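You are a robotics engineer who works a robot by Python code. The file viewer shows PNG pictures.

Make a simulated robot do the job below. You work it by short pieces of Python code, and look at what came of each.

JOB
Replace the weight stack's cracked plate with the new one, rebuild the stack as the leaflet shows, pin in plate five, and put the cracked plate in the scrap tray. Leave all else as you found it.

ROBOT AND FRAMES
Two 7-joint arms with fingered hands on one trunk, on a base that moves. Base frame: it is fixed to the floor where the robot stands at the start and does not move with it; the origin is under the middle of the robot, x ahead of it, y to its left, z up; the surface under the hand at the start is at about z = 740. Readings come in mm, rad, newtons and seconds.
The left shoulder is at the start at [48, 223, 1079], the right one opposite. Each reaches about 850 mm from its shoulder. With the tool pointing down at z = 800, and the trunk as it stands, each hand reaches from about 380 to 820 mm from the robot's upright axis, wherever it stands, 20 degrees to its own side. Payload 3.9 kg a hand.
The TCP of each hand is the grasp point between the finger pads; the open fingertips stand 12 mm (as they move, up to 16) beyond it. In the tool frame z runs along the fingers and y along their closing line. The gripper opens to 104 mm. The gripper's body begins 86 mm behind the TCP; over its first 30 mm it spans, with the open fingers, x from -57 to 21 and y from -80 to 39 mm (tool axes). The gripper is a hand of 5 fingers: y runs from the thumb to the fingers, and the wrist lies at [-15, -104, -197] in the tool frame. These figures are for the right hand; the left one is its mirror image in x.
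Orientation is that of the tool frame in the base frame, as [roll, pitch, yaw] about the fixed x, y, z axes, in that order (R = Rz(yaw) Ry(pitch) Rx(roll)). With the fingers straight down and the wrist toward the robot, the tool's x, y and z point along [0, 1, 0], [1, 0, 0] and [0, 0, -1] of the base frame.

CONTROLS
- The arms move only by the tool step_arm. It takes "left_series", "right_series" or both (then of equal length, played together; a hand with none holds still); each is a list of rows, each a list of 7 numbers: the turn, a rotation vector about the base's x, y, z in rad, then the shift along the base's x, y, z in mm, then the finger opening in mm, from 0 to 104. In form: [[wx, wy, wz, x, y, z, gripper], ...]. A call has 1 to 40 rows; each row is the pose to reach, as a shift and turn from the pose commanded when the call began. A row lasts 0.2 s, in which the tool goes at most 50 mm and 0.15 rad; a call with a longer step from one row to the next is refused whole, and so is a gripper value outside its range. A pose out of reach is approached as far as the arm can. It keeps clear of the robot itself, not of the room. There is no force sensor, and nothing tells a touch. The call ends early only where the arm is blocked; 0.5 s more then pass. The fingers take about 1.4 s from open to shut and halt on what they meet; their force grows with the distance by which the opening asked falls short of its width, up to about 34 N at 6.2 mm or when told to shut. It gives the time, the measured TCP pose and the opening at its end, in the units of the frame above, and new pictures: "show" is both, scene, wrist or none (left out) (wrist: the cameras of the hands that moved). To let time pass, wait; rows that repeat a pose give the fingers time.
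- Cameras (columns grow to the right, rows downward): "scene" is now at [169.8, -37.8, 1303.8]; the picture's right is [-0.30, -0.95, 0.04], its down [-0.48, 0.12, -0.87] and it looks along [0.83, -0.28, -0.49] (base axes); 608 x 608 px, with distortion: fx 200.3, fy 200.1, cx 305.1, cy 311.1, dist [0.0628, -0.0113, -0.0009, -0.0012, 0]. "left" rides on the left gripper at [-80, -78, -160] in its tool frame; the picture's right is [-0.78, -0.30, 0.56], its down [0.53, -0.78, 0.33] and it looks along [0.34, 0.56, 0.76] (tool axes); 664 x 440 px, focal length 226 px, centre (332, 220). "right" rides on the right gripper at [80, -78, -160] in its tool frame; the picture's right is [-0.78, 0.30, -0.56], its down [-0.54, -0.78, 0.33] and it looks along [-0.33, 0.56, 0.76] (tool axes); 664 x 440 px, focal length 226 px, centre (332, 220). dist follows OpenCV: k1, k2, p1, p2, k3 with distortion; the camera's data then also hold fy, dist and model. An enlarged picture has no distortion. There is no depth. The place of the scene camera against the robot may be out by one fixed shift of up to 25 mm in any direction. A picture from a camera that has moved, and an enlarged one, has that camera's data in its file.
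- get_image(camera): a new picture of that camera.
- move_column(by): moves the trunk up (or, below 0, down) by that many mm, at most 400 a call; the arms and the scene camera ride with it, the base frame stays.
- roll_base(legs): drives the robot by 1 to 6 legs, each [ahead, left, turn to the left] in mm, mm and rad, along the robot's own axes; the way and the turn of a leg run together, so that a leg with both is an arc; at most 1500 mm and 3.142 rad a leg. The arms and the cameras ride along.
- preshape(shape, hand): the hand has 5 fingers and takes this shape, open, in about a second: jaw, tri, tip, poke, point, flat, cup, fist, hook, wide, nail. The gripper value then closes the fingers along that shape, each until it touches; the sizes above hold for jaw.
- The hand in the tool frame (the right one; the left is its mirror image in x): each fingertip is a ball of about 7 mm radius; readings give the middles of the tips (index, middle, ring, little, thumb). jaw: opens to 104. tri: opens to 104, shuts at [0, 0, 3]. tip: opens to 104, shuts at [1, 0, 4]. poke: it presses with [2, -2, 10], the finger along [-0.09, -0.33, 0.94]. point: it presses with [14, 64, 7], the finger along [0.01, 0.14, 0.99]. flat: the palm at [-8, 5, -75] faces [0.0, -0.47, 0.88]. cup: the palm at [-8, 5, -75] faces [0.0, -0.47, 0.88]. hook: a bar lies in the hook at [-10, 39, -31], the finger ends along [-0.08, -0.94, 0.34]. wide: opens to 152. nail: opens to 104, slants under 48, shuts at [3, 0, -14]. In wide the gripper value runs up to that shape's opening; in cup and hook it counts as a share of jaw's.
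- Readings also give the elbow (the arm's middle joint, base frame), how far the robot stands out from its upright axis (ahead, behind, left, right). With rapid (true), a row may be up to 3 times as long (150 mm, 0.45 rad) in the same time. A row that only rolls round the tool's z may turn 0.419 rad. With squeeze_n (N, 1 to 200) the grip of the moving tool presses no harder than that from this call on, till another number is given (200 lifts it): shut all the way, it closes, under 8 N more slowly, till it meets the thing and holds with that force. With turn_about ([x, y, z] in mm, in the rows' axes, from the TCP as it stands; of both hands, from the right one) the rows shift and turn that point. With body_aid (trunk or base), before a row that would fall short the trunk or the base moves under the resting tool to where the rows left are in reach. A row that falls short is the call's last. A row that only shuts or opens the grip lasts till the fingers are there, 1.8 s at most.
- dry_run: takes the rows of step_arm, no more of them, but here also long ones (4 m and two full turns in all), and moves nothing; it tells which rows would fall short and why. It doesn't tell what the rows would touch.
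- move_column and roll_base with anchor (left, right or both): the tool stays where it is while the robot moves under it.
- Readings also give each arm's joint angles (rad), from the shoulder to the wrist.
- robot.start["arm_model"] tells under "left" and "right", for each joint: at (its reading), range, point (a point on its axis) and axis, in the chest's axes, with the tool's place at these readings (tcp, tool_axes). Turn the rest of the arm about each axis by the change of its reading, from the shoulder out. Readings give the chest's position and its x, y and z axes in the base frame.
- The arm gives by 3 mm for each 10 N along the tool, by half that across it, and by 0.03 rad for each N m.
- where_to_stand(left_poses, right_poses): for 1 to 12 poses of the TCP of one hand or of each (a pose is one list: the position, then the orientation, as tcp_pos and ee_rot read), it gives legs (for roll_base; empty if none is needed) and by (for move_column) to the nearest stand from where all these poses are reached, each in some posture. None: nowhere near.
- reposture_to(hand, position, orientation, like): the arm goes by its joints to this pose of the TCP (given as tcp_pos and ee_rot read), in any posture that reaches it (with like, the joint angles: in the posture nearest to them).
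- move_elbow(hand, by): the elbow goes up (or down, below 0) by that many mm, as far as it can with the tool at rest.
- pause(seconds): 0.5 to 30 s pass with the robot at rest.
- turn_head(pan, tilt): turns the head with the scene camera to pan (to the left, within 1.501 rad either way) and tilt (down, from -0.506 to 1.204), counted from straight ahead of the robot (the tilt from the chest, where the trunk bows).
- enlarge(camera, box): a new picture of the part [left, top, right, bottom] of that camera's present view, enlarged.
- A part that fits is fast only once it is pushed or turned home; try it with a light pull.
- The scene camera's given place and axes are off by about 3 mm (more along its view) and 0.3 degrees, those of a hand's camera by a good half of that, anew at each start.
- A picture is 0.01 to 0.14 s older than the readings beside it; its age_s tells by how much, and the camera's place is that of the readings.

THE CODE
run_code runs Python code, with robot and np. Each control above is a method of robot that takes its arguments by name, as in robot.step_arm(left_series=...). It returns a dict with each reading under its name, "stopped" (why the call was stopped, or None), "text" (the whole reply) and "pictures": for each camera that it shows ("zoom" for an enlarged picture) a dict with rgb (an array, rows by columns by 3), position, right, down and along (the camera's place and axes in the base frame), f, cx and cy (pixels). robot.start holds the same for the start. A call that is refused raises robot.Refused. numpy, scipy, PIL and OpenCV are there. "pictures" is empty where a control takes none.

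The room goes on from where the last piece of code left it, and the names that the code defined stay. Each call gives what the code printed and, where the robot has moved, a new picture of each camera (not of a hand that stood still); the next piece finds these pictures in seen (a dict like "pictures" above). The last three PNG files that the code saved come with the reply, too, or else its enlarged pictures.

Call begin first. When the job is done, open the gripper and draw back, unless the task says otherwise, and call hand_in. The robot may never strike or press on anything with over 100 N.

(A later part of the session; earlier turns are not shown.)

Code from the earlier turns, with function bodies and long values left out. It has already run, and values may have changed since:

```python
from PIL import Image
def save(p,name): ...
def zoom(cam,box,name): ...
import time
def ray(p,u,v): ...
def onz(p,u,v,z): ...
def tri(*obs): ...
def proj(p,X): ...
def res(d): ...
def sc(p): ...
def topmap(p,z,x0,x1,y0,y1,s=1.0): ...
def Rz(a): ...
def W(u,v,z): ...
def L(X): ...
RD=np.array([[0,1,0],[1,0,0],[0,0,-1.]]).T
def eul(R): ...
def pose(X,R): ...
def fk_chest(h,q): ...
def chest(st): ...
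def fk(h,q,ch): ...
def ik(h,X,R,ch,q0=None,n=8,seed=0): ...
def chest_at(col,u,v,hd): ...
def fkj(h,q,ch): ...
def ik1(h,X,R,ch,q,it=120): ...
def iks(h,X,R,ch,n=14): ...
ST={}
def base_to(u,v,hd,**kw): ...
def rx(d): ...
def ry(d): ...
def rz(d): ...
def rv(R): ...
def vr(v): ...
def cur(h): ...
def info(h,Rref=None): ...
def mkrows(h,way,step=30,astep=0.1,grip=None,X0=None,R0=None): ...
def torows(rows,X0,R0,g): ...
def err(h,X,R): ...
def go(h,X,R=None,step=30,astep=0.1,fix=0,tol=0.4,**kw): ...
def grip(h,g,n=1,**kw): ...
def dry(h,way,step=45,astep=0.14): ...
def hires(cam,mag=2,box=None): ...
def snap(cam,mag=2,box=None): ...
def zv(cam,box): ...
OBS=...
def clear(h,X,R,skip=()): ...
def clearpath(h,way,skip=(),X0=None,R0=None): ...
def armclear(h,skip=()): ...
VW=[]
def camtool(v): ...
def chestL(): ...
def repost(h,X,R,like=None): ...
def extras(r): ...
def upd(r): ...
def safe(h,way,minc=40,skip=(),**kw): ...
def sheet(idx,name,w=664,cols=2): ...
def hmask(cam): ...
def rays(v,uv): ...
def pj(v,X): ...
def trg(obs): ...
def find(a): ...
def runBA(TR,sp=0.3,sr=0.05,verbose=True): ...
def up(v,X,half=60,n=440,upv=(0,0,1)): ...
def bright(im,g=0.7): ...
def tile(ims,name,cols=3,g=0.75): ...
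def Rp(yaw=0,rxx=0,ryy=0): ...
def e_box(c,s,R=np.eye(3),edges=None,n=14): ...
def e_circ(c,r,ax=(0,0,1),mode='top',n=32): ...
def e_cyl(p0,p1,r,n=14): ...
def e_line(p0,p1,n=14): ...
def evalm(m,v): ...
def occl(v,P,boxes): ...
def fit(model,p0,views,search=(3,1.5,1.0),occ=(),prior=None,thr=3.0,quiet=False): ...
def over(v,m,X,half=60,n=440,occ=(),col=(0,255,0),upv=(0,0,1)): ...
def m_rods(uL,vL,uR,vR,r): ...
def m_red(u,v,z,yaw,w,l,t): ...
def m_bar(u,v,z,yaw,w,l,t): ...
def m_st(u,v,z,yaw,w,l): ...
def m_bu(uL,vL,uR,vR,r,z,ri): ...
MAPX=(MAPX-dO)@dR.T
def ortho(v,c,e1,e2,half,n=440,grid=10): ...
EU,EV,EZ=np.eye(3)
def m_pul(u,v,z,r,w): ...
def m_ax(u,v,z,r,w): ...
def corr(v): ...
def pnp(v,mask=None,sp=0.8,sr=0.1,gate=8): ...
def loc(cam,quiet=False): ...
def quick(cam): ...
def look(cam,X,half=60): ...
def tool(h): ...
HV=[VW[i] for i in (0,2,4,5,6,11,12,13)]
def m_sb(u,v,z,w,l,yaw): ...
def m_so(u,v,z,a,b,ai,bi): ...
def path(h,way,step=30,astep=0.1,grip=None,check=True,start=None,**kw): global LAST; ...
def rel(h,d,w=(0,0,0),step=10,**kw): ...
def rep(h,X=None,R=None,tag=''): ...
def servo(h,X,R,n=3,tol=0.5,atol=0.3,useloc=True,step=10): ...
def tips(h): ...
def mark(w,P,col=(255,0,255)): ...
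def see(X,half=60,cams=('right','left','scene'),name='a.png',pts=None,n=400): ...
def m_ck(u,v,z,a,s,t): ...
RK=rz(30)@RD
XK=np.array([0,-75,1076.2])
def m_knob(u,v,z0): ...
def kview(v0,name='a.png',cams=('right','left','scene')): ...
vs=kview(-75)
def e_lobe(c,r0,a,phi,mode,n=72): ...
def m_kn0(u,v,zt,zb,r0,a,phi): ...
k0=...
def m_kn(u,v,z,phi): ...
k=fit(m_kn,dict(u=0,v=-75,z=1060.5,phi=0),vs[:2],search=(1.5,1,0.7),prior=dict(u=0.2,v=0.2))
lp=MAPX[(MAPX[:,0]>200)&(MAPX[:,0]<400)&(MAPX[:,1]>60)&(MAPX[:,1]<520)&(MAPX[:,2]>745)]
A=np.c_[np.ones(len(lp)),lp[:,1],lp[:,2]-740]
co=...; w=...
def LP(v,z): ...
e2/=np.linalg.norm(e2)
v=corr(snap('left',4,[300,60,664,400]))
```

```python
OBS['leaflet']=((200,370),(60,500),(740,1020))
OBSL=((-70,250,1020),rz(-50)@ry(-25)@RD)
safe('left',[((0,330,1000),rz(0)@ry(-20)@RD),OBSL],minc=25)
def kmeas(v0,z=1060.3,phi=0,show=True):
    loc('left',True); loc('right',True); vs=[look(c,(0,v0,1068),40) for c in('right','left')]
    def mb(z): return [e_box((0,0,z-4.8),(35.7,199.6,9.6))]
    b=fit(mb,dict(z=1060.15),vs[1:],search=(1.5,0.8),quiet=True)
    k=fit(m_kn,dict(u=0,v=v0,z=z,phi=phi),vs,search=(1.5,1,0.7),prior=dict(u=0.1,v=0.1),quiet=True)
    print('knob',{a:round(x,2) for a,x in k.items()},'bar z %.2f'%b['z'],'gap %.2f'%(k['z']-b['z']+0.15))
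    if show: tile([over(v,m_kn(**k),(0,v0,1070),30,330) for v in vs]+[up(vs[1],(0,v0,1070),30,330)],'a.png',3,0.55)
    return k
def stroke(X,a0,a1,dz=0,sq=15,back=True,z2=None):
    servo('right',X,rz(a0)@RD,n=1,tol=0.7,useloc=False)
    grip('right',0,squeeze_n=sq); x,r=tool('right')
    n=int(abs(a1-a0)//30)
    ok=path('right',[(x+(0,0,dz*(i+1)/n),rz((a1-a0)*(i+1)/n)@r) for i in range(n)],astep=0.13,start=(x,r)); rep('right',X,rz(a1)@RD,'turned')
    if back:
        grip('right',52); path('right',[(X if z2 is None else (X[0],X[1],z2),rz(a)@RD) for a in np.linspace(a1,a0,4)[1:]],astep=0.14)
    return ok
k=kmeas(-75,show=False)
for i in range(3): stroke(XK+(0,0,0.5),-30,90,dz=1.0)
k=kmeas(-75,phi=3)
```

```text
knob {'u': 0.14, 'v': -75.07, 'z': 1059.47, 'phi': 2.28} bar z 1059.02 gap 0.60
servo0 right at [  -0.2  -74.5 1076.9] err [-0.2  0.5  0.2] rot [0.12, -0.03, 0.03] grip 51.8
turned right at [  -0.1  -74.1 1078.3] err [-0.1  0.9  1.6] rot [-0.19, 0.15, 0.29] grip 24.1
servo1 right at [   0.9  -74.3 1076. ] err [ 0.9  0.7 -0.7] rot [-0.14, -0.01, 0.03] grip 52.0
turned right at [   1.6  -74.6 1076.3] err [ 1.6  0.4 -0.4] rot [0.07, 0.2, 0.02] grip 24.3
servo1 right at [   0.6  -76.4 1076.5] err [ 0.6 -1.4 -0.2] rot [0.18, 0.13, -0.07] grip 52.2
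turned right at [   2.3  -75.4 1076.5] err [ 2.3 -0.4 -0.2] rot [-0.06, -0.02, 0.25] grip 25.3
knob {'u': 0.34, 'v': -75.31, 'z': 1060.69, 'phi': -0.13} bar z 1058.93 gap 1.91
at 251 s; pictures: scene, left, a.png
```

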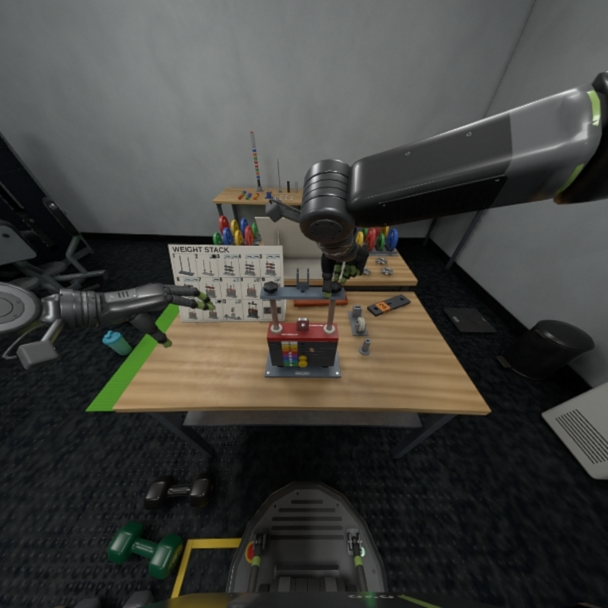

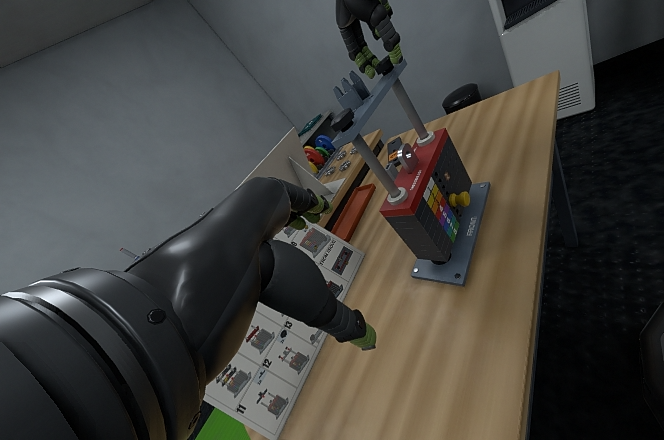

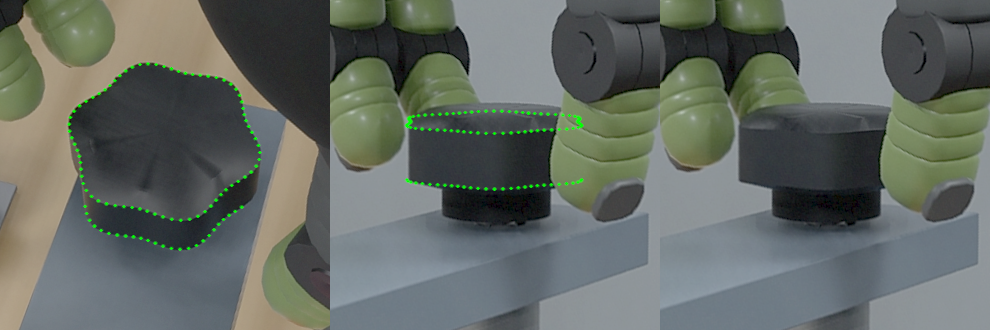

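```python
def pulltest(h='right',d=3.0):
    z0=tool(h)[0][2]; rel(h,(0,0,d),step=1.5); z1=tool(h)[0][2]
    if z1-z0>0.6*d:
        rel(h,(0,0,d),step=1.5); z2=tool(h)[0][2]
        if z2-z0>1.45*d: return True,z2-z0
        rel(h,(0,0,-2*d),step=2); return False,z2-z0
    rel(h,(0,0,-d),step=1.5); return False,z1-z0
def unscrew(v0,deg0,n,a0=-30,a1=90):
    deg=deg0
    for i in range(n):
        X=np.array([0,v0,1076.0+deg/360*1.25])
        x,r=tool('right')
        if np.abs(x-X).max()>0.7: path('right',[(X,rz(a0)@RD)],step=10)
        grip('right',0,squeeze_n=14); x,r=tool('right')
        ok=path('right',[(X+(0,0,0.6*(j+1)/4),rz(a0+(a1-a0)*(j+1)/4)@RD) for j in range(4)],astep=0.13,start=(x,r)); deg+=a1-a0
        if not ok: return deg,False
        free,dz=pulltest(); print(deg,'grip',ST['right_grip_width'],'dz %.1f'%dz,tool('right')[0],free)
        if free: return deg,True
        grip('right',52); X[2]+=0.4
        if not path('right',[(X,rz(a)@RD) for a in np.linspace(a1,a0,4)[1:]],astep=0.14): return deg,False
    return deg,False
t=time.time(); degR,free=unscrew(-75,480,6); print(time.time()-t)
if not free: k=kmeas(-75,z=1059.3+degR/360*1.25)
else: vs=kview(-75)
```

```text
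600 grip 25.0 dz -0.1 [   0.4  -74.7 1078.3] False
720 grip 24.7 dz -0.3 [   1.1  -74.3 1077.9] False
840 grip 24.3 dz -0.2 [   1.5  -74.4 1078.3] False
960 grip 24.1 dz -0.4 [   0.3  -74.  1079.1] False
1080 grip 23.0 dz 0.3 [   2.4  -74.7 1079.1] False
1200 grip 24.3 dz 0.1 [   1.8  -75.7 1080.5] False
96.04790234565735
knob {'u': 0.26, 'v': -75.1, 'z': 1063.6, 'phi': -11.11} bar z 1059.42 gap 4.33
at 330 s; pictures: scene, a.png
```

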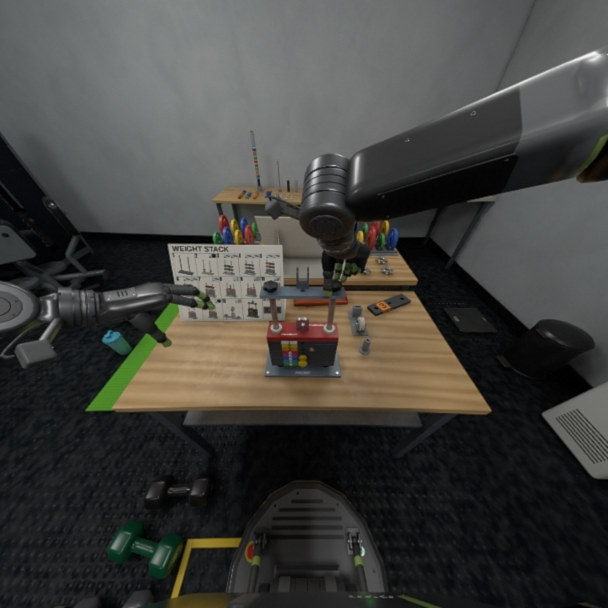

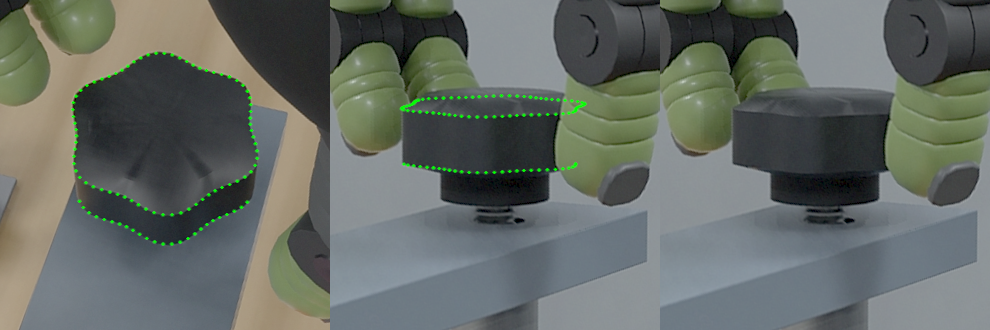

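```python
info('right')
path('right',[((0,-75,1080.2),rz(-41)@RD)])
t=time.time(); degR,free=unscrew(-75,1190,6,-41,79); print(time.time()-t); info('right')
if not free: k=kmeas(-75,z=1059.4+degR/360*1.25,phi=-15)
else: vs=kview(-75)
```

```text
right pos [  -0.2  -74.1 1080.3] rot [ -0.1  -0.3 -29.9] grip 52.2 elbow [-224. -298. 1372.] q [2.37, 0.22, -2.1, 1.73, 1.62, -1.37, 1.9] t 329.9
1310 grip 25.3 dz 0.2 [   1.9  -74.9 1080.6] False
1430 grip 25.6 dz 0.5 [   2.5  -75.  1080.3] False
1550 grip 23.7 dz 5.2 [  -1.2  -74.5 1088.2] True
41.76401209831238
right pos [  -0.8  -74.5 1088.1] rot [-0.1  0.2 78.8] grip 23.7 elbow [-198. -414. 1241.] q [1.91, 0.6, -1.6, 1.53, 2.08, -1.13, -0.47] t 366.1
at 366 s; pictures: scene, right, a.png
```

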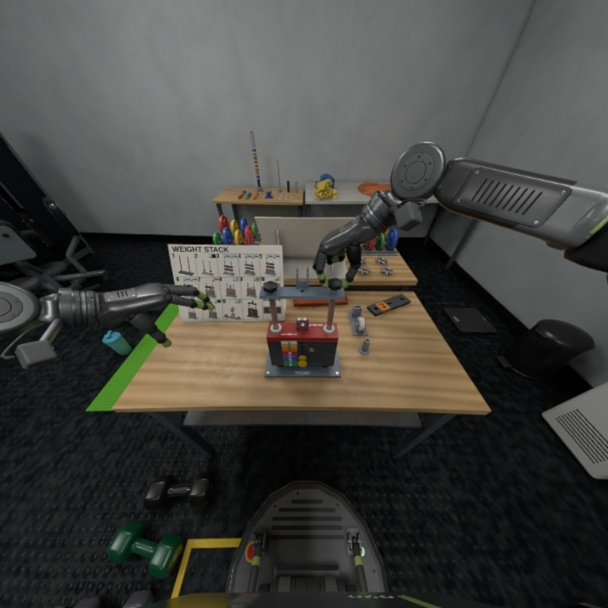

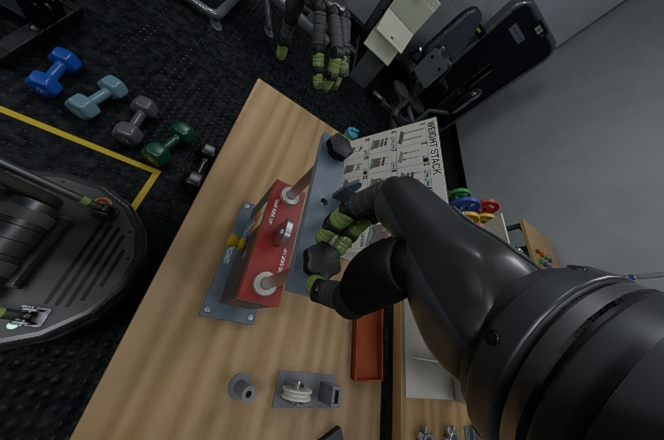

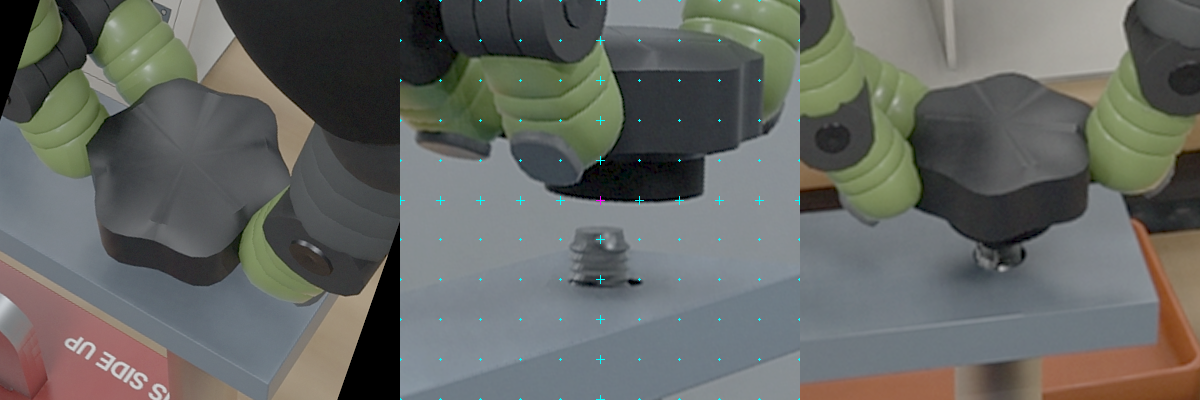

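```python
def e_tr(f,c,R):
    "primitive f given in a local frame, placed at c,R"
    c=np.array(c,float)
    def g(v):
        P,T,V=f(dict(C=R.T@(v['C']-c))); return c+P@R.T,T@R.T,V
    return g
def m_knf(u,v,z,phi,ax,ay):
    R=ry(ay)@rx(ax)
    return [e_tr(f,(u,v,z+12),R) for f in (e_lobe((0,0,k0['zt']-1072),k0['r0'],k0['a'],phi,'top'),e_lobe((0,0,k0['zb']-1072),k0['r0'],k0['a'],phi,'near'),e_circ((0,0,-12),10,mode='near'))]
rel('right',(0,0,10),step=5)
path('right',[((0,-75,1100),rz(20)@RD)],astep=0.12)
loc('right',True);loc('left',True); x,r=rep('right',R=rz(20)@RD)
vs=[look(c,x+(0,0,-5),35) for c in('right','left')]
k=fit(m_knf,dict(u=x[0],v=x[1],z=x[2]-16,phi=-10,ax=0,ay=0),vs,search=(3,1.5,1,0.7))
tile([over(v,m_knf(**k),x+(0,0,-5),30,330) for v in vs],'a.png',2,0.55)
print('bottom rel TCP',np.array([k['u'],k['v'],k['z']])-x)
def m_tab(z): return [e_line((-135,-500,z),(-135,-200,z))]
print(trg([(VW[13],pj(VW[13],(64,-222,740))[0])]*1+[(VW[5],pj(VW[5],(64,-222,740))[0])]))
def m_tube(u,v,z,r): return [e_circ((u,v,z),r)]
print(fit(m_tube,dict(u=63,v=-223,z=743,r=21),HV,search=(4,2,1)))
```

```text
right at [  -0.9  -74.6 1099.2]  rot [0.0, -0.04, 0.26] grip 24.1
{'u': -3.07, 'v': -73.22, 'z': 1083.15, 'phi': -15.13, 'ax': -5.33, 'ay': -1.83} n 208 med 0.16 inl 0.91
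bottom rel TCP [ -2.2   1.4 -16.1]
(array([  64., -222.,  740.]), array([0., 0.]))
{'u': 59.98, 'v': -224.78, 'z': 745.35, 'r': 19.81} n 229 med 0.17 inl 0.85
{'u': 59.9845130793134, 'v': -224.78151633013024, 'z': 745.3509123361322, 'r': 19.80603880275534}
at 369 s; pictures: scene, right, a.png
```

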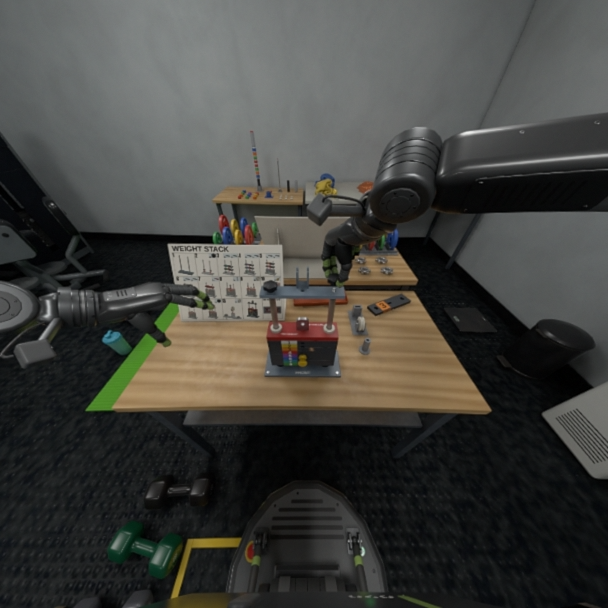

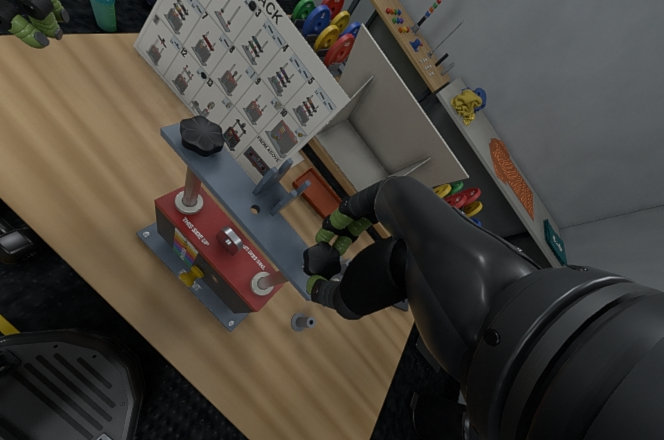

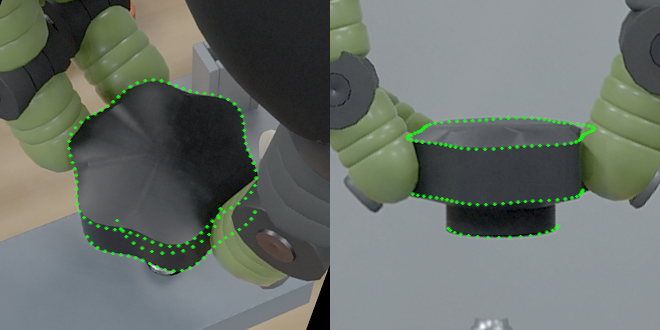

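```python
OBS['tube']=((40,80),(-245,-205),(740,806))
R20=rz(20)@RD
PK={'R':np.array([-85,-200.]),'L':np.array([-85,-275.])}
def put_knob(key,off,R):
    p=PK[key]-off[:2]; z=740-off[2]
    way=[((-30,p[1]-20,1110),R),((p[0]+15,p[1],950),R),((p[0],p[1],z+20),R)]
    print(clearpath('right',way[1:],X0=np.array(way[0][0],float),R0=R,skip=('table',)))
    if not path('right',way,step=30): return
    info('right',R); print(armclear('right'))
    path('right',[((p[0],p[1],z+4),R)],step=6); rep('right',R=R)
    path('right',[((p[0],p[1],z-0.3),R)],step=2); rep('right',R=R)
    grip('right',56); rel('right',(0,0,45),step=12)
    vs=[look(c,(*PK[key],752),35) for c in('right','scene')]
    k=fit(m_kn,dict(u=PK[key][0],v=PK[key][1],z=740,phi=-15),vs[:1],search=(3,1.5,1,0.7),prior=dict(z=0.05))
    tile([over(v,m_kn(**k),(*PK[key],752),30,300) for v in vs],'a.png',2,0.55); return k
kR=put_knob('R',np.array([-2.2,1.4,-16.6]),R20)
```

```text
(40, 'tube', 12)
right pos [ -81.1 -201.8  777.3] rot [0.  0.1 0.1] grip 24.9 elbow [-263. -497. 1130.] q [1.52, 0.94, -2.14, 2.11, 0.4, -0.8, 1.42] t 373.8
(154, 'stack')
 right at [ -83.2 -200.9  759. ]  rot [-0.01, -0.05, -0.35] grip 24.4
 right at [ -82.6 -201.3  757.9]  rot [-0.12, -0.08, 0.16] grip 24.6
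{'u': -84.28, 'v': -199.91, 'z': 739.99, 'phi': -14.53} n 97 med 0.07 inl 1.00
at 378 s; pictures: scene, right, a.png
```

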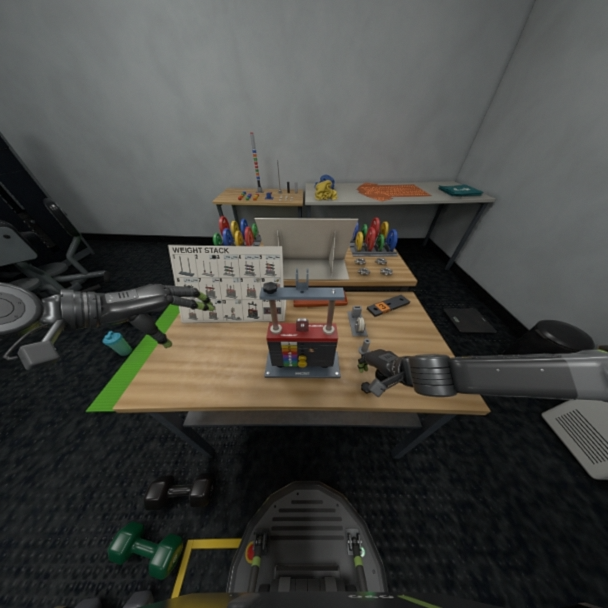

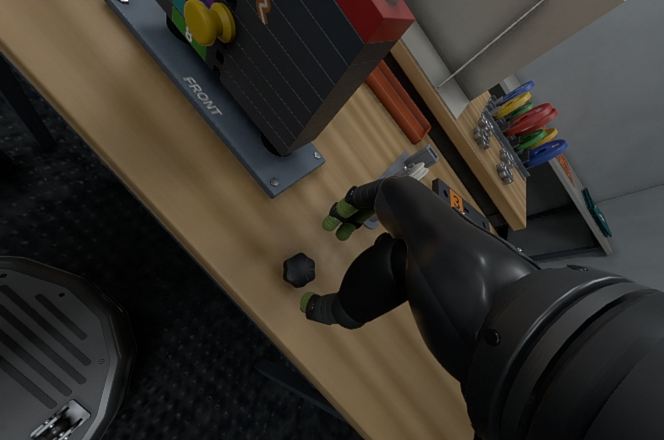

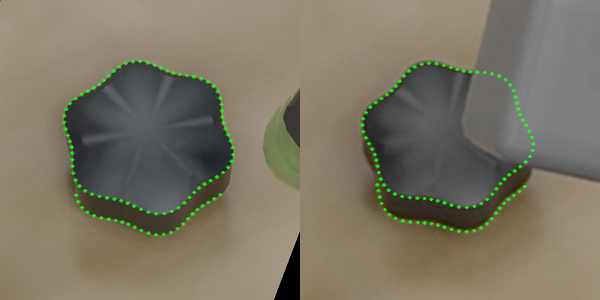

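```python
XL=np.array([0,75,1076.0])
way=[((-70,-220,950),R20),((-40,-200,1150),R20),((0,75,1150),RK),(XL+(0,0,25),RK)]
print(clearpath('right',way))
path('right',way,step=30,grip=52); servo('right',XL+(0,0,25),RK,n=1); info('right',RK)
path('right',[(XL,RK)],step=7); servo('right',XL,RK,n=2)
degL,free=unscrew(75,0,1,30,120); info('right',RK)
path('right',[(XL+(0,0,0.3),RD)]); info('right')
k=kmeas(75,z=1059.8,phi=30)
see((15,40,1100),60,name='b.png');
```

```text
(20, 'bar', 0)
servo1 right at [  -0.4   74.7 1101.4] err [-0.4 -0.3  0.4] rot [-0.0, 0.28, 0.18] grip 51.6
right pos [   0.    75.7 1100.7] rot [-0.1  0.2  0.2] grip 51.6 elbow [-187. -279. 1323.] q [2.17, 0.16, -1.83, 1.54, 1.62, -1.01, 0.93] t 384.5
servo2 right at [  -0.6   75.  1075.7] err [-0.6  0.  -0.3] rot [-0.07, -0.15, -0.16] grip 51.6
90 grip 26.2 dz 0.2 [   0.3   73.6 1076.4] False
right pos [   1.7   75.6 1076.9] rot [-0.1 -0.4 -0. ] grip 51.1 elbow [-186. -275. 1326.] q [2.16, 0.15, -1.89, 1.58, 1.57, -0.95, 0.99] t 398.3
right pos [  -2.2   75.6 1076.6] rot [-0.   0.4  0.1] grip 51.1 elbow [-203. -220. 1349.] q [2.27, -0.01, -1.97, 1.51, 1.6, -1.17, 1.52] t 400.0
knob {'u': 0.15, 'v': 74.57, 'z': 1059.83, 'phi': 33.36} bar z 1059.26 gap 0.72
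at 400 s; pictures: scene, right, a.png, b.png
```

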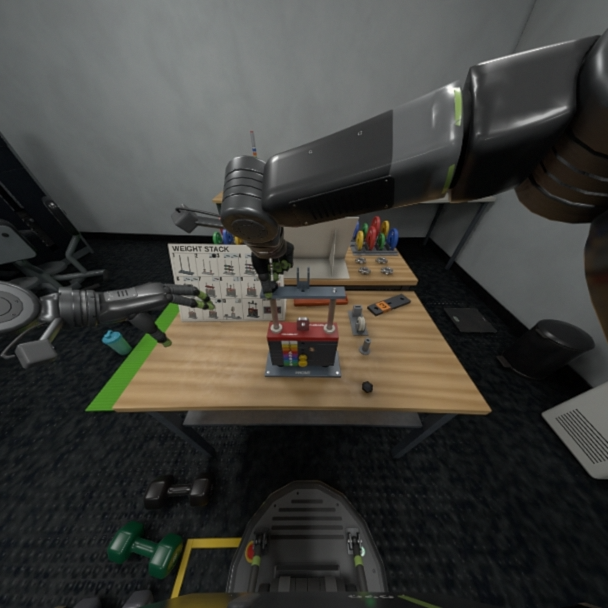

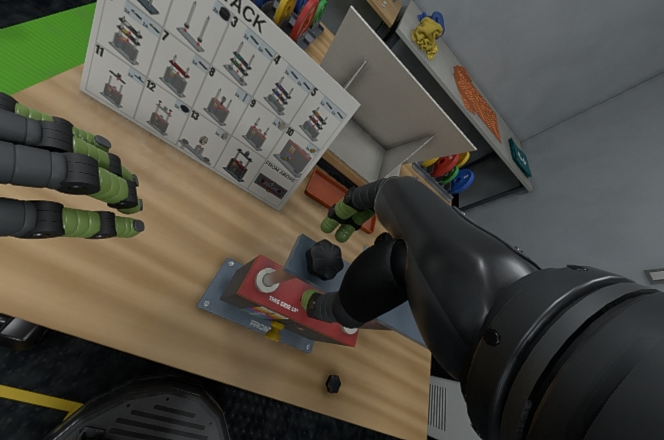

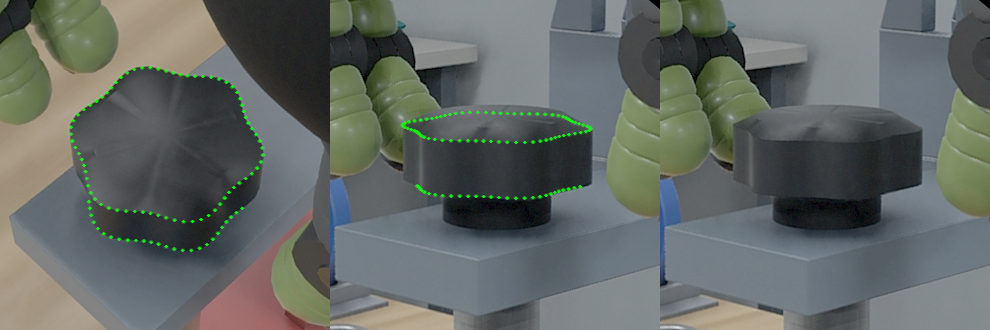

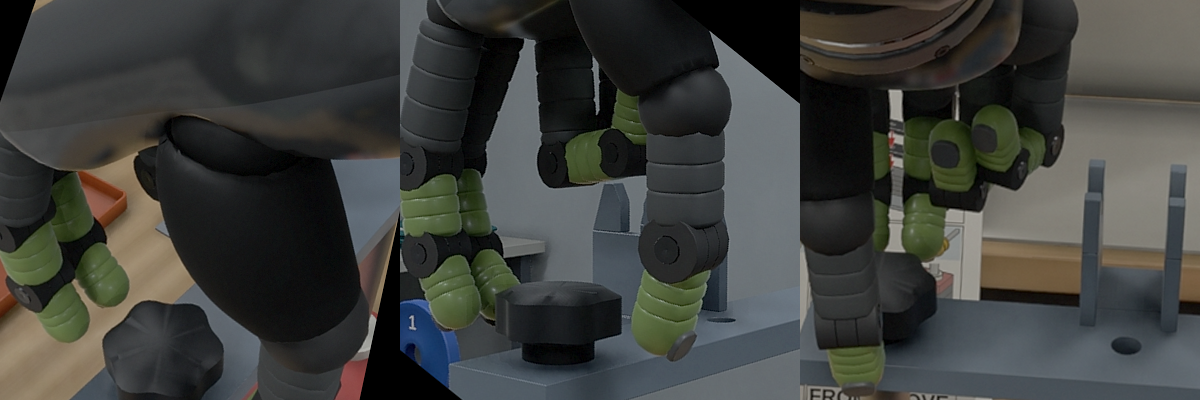

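```python
t=time.time(); degL,free=unscrew(75,93,9,2,122); print(time.time()-t); info('right')
if not free: k=kmeas(75,z=1059.4+degL/360*1.25,phi=25)
else: vs=kview(75)
```

```text
213 grip 24.3 dz 0.4 [  -0.9   74.1 1076.9] False
333 grip 26.3 dz 0.9 [   0.1   75.5 1077.7] False
453 grip 25.1 dz 1.0 [   0.3   75.1 1078.2] False
573 grip 24.6 dz -0.2 [  -0.2   74.6 1077.6] False
693 grip 24.0 dz 0.0 [  -0.1   75.3 1078.4] False
813 grip 25.8 dz -0.0 [   0.7   74.3 1078. ] False
933 grip 25.2 dz -0.1 [  -0.8   74.5 1078.9] False
1053 grip 23.7 dz 0.3 [  -1.4   75.  1080.3] False
1173 grip 24.1 dz 0.2 [  -1.    76.4 1080. ] False
142.90012669563293
right pos [   0.2   74.6 1080.5] rot [0.2 0.  1.8] grip 52.2 elbow [-209. -218. 1363.] q [2.31, -0.02, -2.03, 1.52, 1.65, -1.1, 1.49] t 518.3
knob {'u': 0.09, 'v': 74.63, 'z': 1063.72, 'phi': 39.18} bar z 1059.49 gap 4.38
at 518 s; pictures: scene, right, a.png
```

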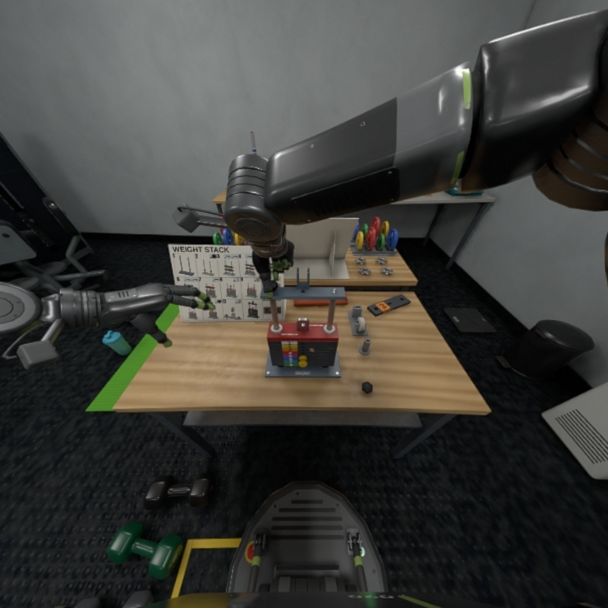

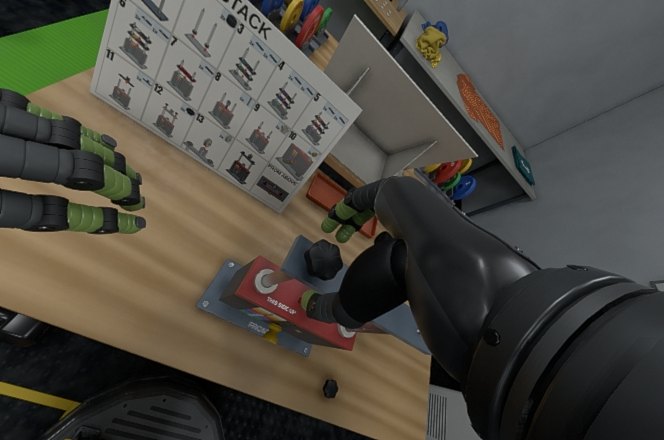

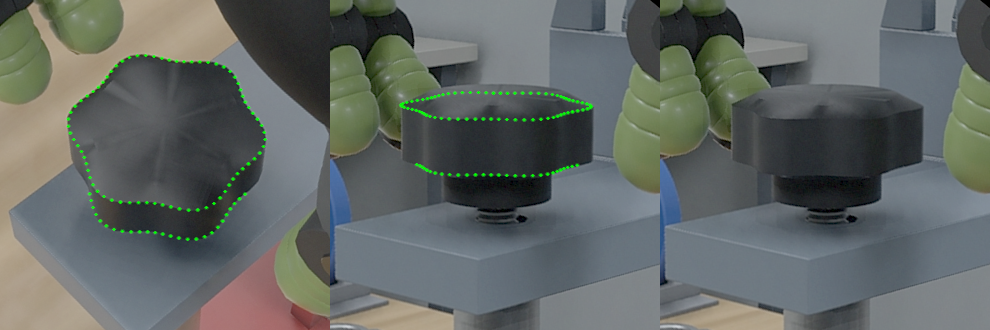

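```python
path('right',[((0,75,1080.1),rz(7)@RD)])
degL,free=unscrew(75,1179,5,7,127)
if free:
    rel('right',(0,0,10),step=5)
    path('right',[((0,75,1100),rz(30)@RD)],astep=0.12)
    loc('right',True);loc('left',True); x,r=rep('right',R=RK)
    vs=[look(c,x+(0,0,-5),35) for c in('right','left')]
    k=fit(m_knf,dict(u=x[0],v=x[1],z=x[2]-16,phi=0,ax=0,ay=0),vs,search=(3,1.5,1,0.7))
    tile([over(v,m_knf(**k),x+(0,0,-5),30,330) for v in vs],'a.png',2,0.55)
    offK=np.array([k['u'],k['v'],k['z']])-x; print('bottom rel TCP',offK)
```

```text
1299 grip 23.4 dz 0.3 [  -0.2   75.5 1080.4] False
1419 grip 24.1 dz 0.5 [   0.5   74.1 1080.9] False
1539 grip 22.7 dz 6.3 [   0.3   75.2 1087.8] True
 right at [  -1.3   74.2 1099.6]  rot [-0.5, 0.25, -0.31] grip 24.2
{'u': -1.52, 'v': 72.93, 'z': 1083.81, 'phi': 6.34, 'ax': -2.57, 'ay': -0.87} n 196 med 0.22 inl 0.80
bottom rel TCP [ -0.2  -1.3 -15.8]
at 558 s; pictures: scene, right, a.png
```

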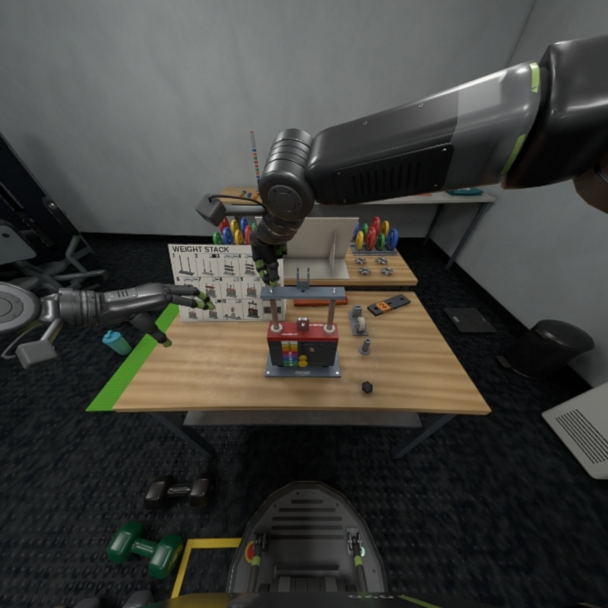

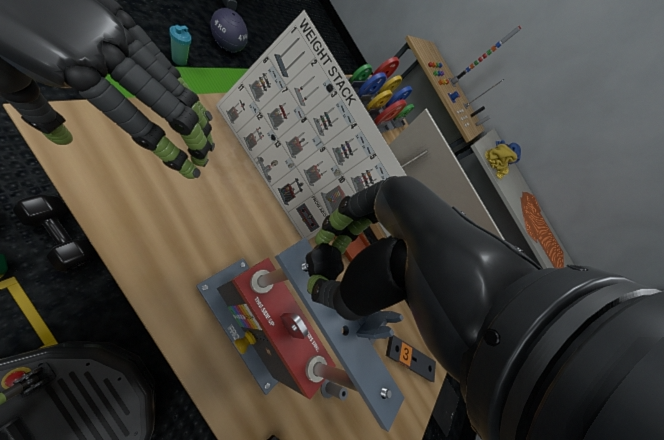

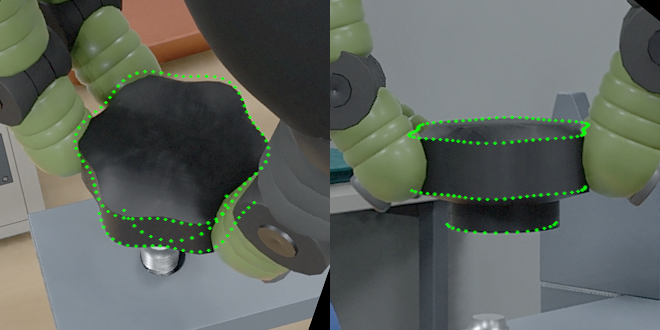

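```python
path('right',[((0,75,1150),RK),((-20,-200,1150),RK)],step=30)
r=upd(robot.move_elbow(hand='right',by=-60)); info('right',RK)
kL=put_knob('L',offK+(0,0,-0.8),RK)
```

```text
right pos [ -21.1 -200.  1151.2] rot [ 0.2 -0.1  0.2] grip 24.2 elbow [-279. -498. 1259.] q [2.09, 0.94, -1.56, 1.86, 1.68, -1.27, 0.46] t 562.5
(51, 'tube', 13)
right pos [ -82.5 -273.7  777.3] rot [-0.1 -0.1 -0.3] grip 22.5 elbow [-342. -542. 1114.] q [1.31, 1.21, -1.86, 2.03, 0.69, -0.56, 0.76] t 566.8
(181, 'table')
 right at [ -83.7 -274.7  759.3]  rot [-0.2, 0.26, 0.24] grip 22.5
 right at [ -84.2 -273.2  756.6]  rot [0.36, -0.25, 0.21] grip 22.5
{'u': -85.78, 'v': -275.87, 'z': 739.99, 'phi': 7.26} n 98 med 0.09 inl 1.00
at 572 s; pictures: scene, right, a.png
```

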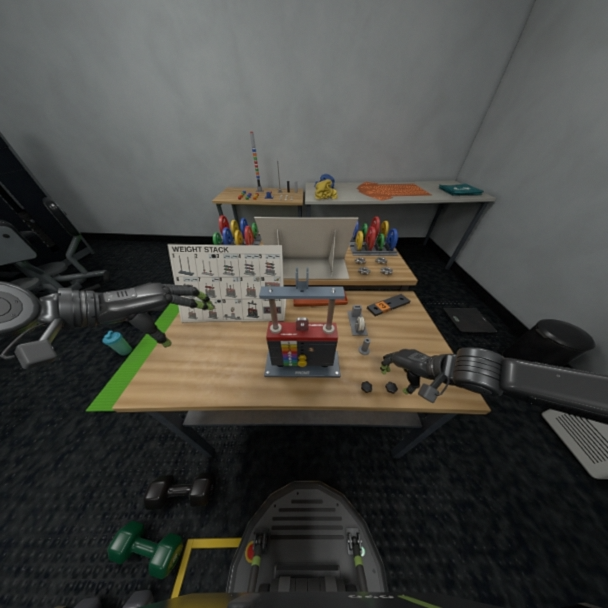

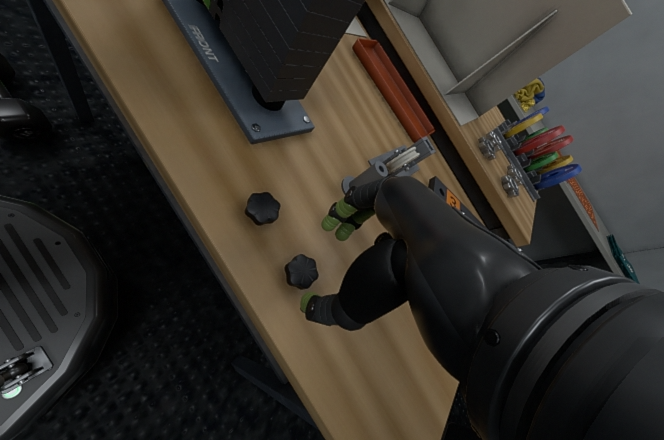

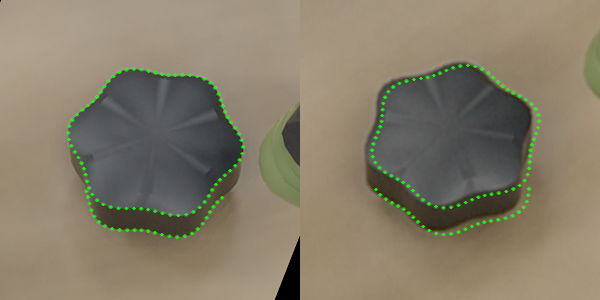

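```python
OBS['bar']=((-18,18),(-100,100),(1050,1067)); OBS['rodL']=((-8,8),(67,83),(900,1067)); OBS['rodR']=((-8,8),(-83,-67),(900,1067)); OBS['stack']=((-29,29),(-100,100),(740,921)); OBS['eye']=((-7,7),(-18,18),(921,965))
OBS['kR']=((-103,-67),(-218,-182),(740,762)); OBS['kL']=((-103,-67),(-294,-258),(740,762))
R90=rz(90)@RD; XB=np.array([20,0,1076.5])
way=[((-70,-270,950),RK),((-30,-200,1150),rz(60)@RD),((20,0,1150),R90),(XB+(0,0,40),R90)]
print(clearpath('right',way))
path('right',way,step=30,grip=56); servo('right',XB+(0,0,40),R90,n=1); info('right',R90)
path('right',[(XB,R90)],step=8); servo('right',XB,R90,n=2)
print(grip('right',0,squeeze_n=30)); loc('right',True); Xb0,Rb0=rep('right',XB,R90); print(tips('right')[[0,1,4]])
rel('right',(0,0,5),step=1.7); loc('right',True); rep('right',XB,R90)
loc('left',True); vs=see((0,0,1065),115,n=440)
```

```text
(34, 'fork', 0)
servo1 right at [  19.2    0.9 1116.6] err [-0.8  0.9  0.1] rot [-0.21, 0.11, 0.1] grip 54.8
right pos [  19.7    0.2 1117.6] rot [-0.1  0.1  0.1] grip 54.8 elbow [-160. -327. 1235.] q [1.85, 0.32, -1.45, 1.2, 2.1, -1.31, -0.65] t 578.5
servo2 right at [  19.6   -1.  1076.9] err [-0.4 -1.   0.4] rot [-0.32, -0.25, 0.04] grip 54.8
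26.2
 right at [  19.2   -0.9 1076.6] err [-0.8 -0.9  0.1] rot [-0.38, -0.23, 0.02] grip 26.2
[[   9.7   19.  1071.9]
 [  28.    20.1 1073.1]
 [  19.   -20.5 1073.2]]
 right at [  19.8   -0.2 1078.9] err [-0.2 -0.2  2.4] rot [-0.42, -0.29, 0.03] grip 21.9
at 584 s; pictures: scene, right, a.png
```

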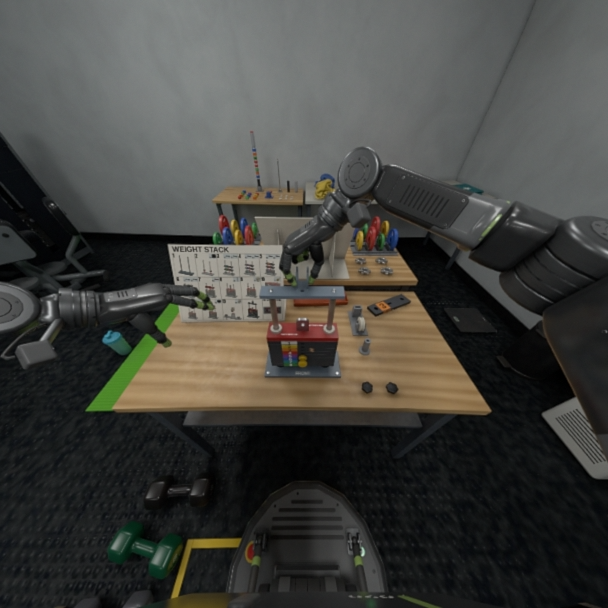

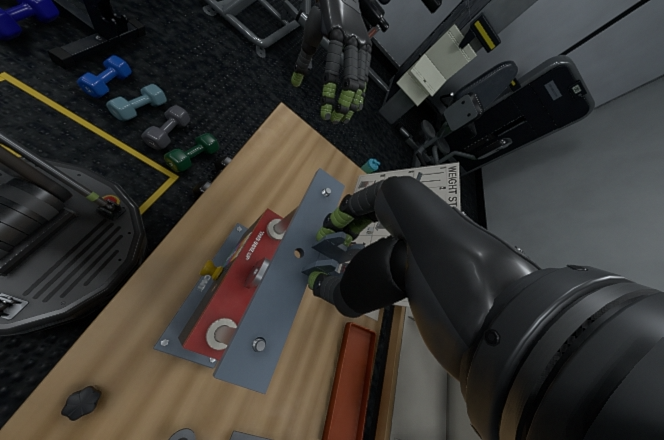

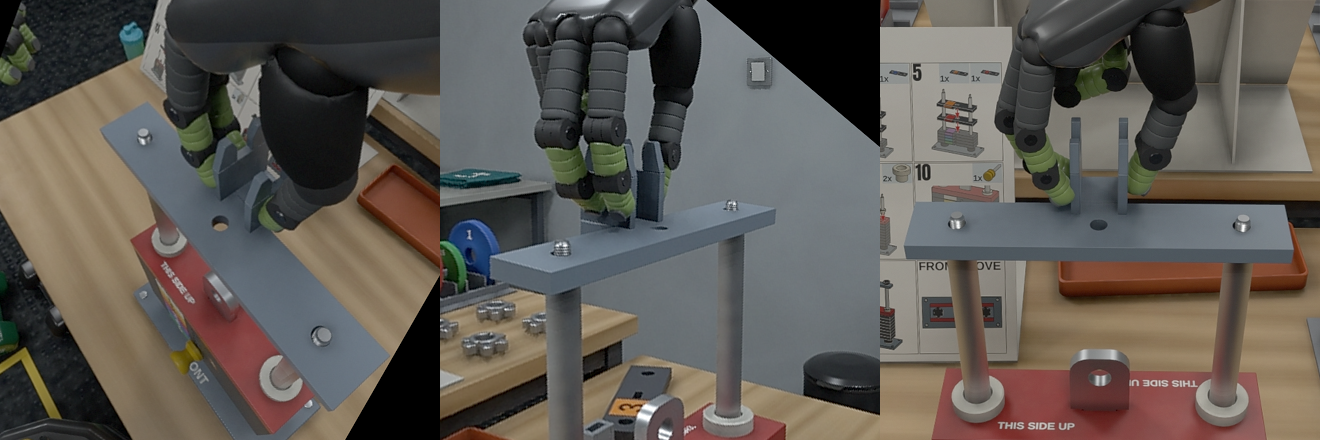

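```python
def m_barf(u,v,z,ax,ay,az):
    R=rz(az)@ry(ay)@rx(ax); c=np.array([u,v,z])
    return [e_box(c,(35.7,199.6,9.6),R)]
rel('right',(0,0,6),step=2); loc('right',True); loc('left',True); x,r=rep('right',XB,R90); print(np.array(ST['right_fingertips'])[[0,1,4]].tolist())
vs=[look(c,(0,0,1062),115) for c in('right','left','scene')]
b=fit(m_barf,dict(u=0,v=0,z=1055.3+x[2]-1078.5,ax=0,ay=0,az=0),vs,search=(4,2,1))
tile([over(v,m_barf(**b),(0,0,1065),115,440) for v in vs],'a.png')
```

```text
right at [  19.7    0.2 1086.7] err [-0.3  0.2 10.2] rot [-0.36, -0.31, 0.0] grip 21.8
[[9.5, 19.9, 4.5], [-8.8, 21.0, 3.4], [0.5, -17.9, 2.4]]
{'u': 0.41, 'v': 0.77, 'z': 1063.75, 'ax': -0.08, 'ay': -3.31, 'az': 0.02} n 304 med 0.13 inl 0.86
at 585 s; pictures: scene, right, a.png
```

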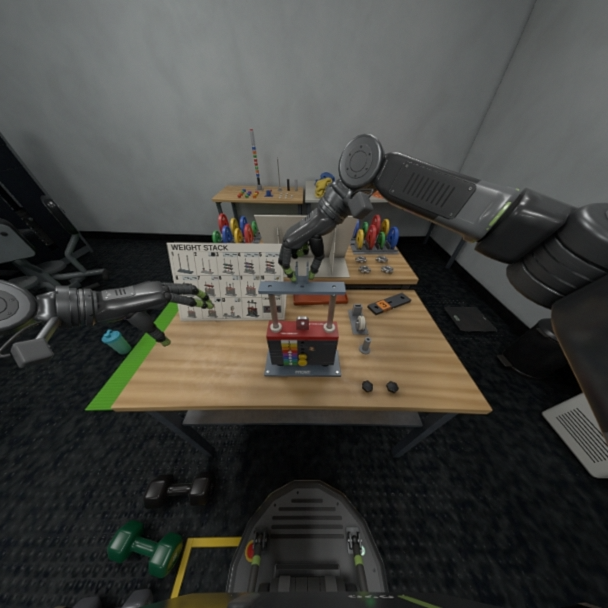

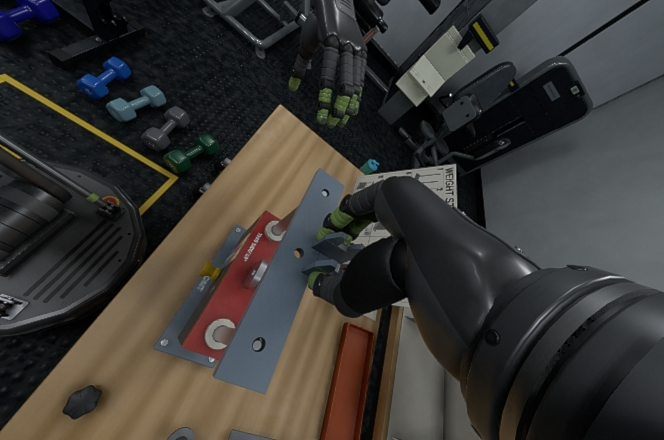

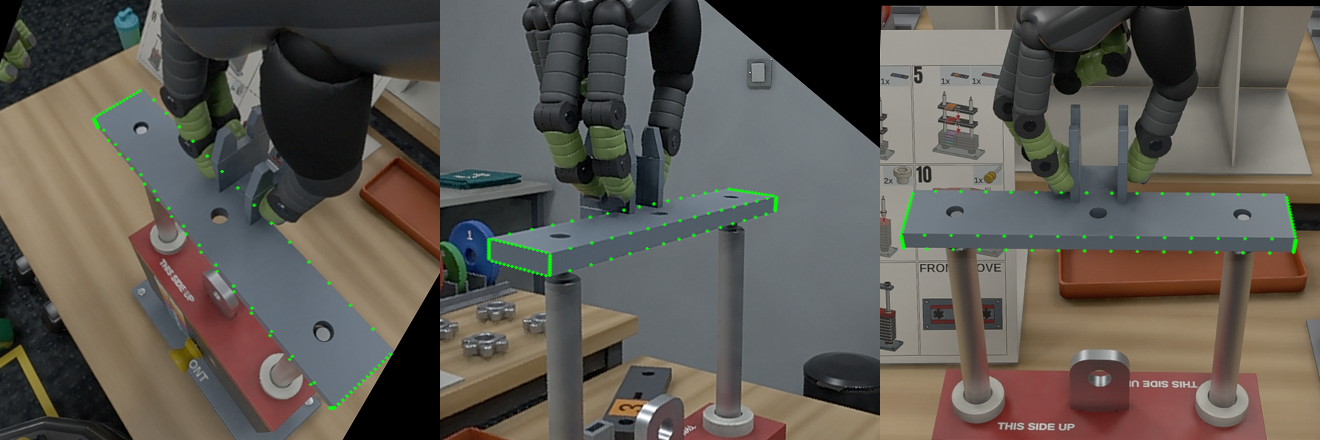

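```python
rel('right',(0,0,12),step=3); rel('right',(0,0,25),step=10); loc('right',True); x,r=rep('right',XB,R90)
vs=[look(c,x+(-19,0,-23),115) for c in('right','left','scene')]
b=fit(m_barf,dict(u=x[0]-19.3,v=x[1]+.6,z=x[2]-23,ax=0,ay=-3.5,az=0),vs,search=(4,2,1))
print(np.array([b['u'],b['v'],b['z']])-x)
loc('left',True); v=look('left',(0,75,1055),25); dl=v['C']-np.array([0,75,0]); e=np.cross([0,0,1],dl); e/=np.linalg.norm(e)
tile([ortho(v,(0,75,1055),e,EZ,20,440,5),over(vs[1],m_barf(**b),x+(-19,0,-23),115,440)],'a.png',2)
```

```text
right at [  20.9   -0.  1125.4] err [ 0.9 -0.  48.9] rot [-0.42, 0.12, -0.03] grip 21.3
{'u': 2.46, 'v': 0.07, 'z': 1102.28, 'ax': -0.4, 'ay': -4.75, 'az': 0.79} n 299 med 0.12 inl 0.96
[-18.5   0.1 -23.1]
at 587 s; pictures: scene, right, a.png
```

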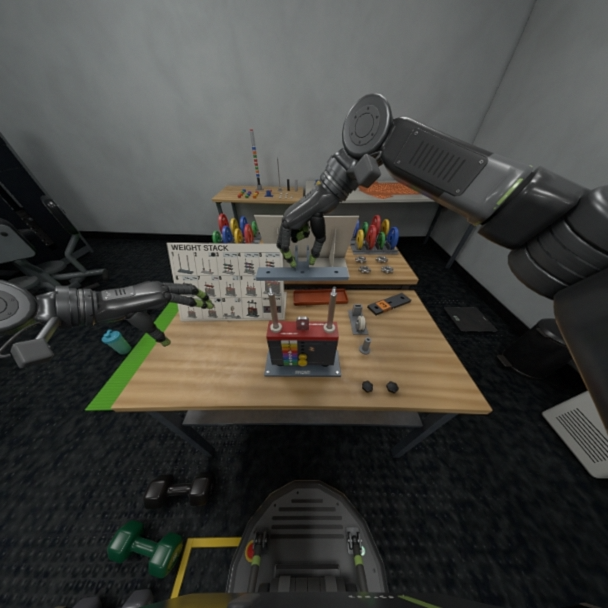

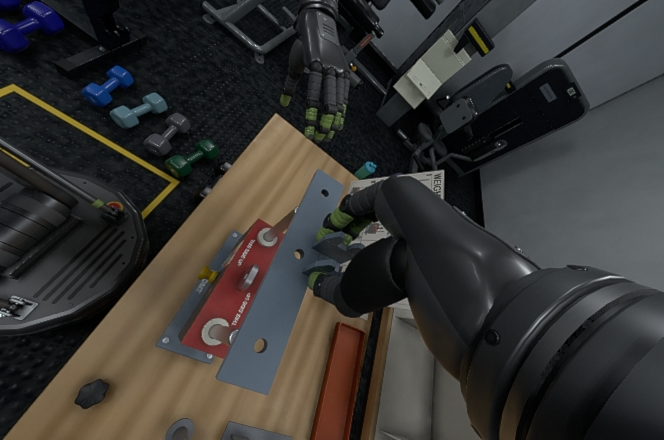

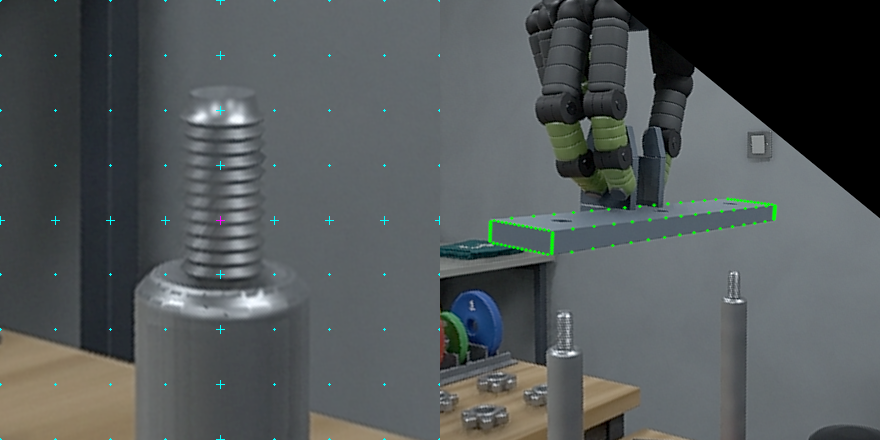

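```python
del OBS['bar'],OBS['fork']
RBp=rx(5)@RD   # undo the droop of the bar's free edge
way=[((20,-200,1130),rz(60)@RD),((40,-450,1000),RBp),((40,-499,740+29+25),RBp)]
path('right',way,step=35,astep=0.14); info('right'); x,r=rep('right')
vs=[look(c,x+(0,19,-23),115) for c in('right','scene')]
def m_baru(u,v,z,ax,ay,az):
    R=rz(az)@ry(ay)@rx(ax)@rz(-90); return [e_box(np.array([u,v,z]),(35.7,199.6,9.6),R)]
b=fit(m_baru,dict(u=x[0],v=x[1]+20,z=x[2]-22,ax=-2,ay=0,az=0),vs,search=(5,2,1))
tile([over(v,m_baru(**b),x+(0,19,-23),115,440) for v in vs],'a.png',2)
```

```text
right pos [  40.9 -498.4  792. ] rot [4.9 0.  0.1] grip 21.1 elbow [-345. -545. 1111.] q [1.24, 1.22, -1.59, 1.33, 1.52, -0.52, 0.15] t 593.0
 right at [  41.2 -498.7  792. ]  rot [4.91, 0.03, 0.16] grip 21.1
{'u': 41.54, 'v': -480.67, 'z': 768.95, 'ax': -6.39, 'ay': 0.78, 'az': 0.5} n 219 med 0.10 inl 0.90
at 593 s; pictures: scene, right, a.png
```

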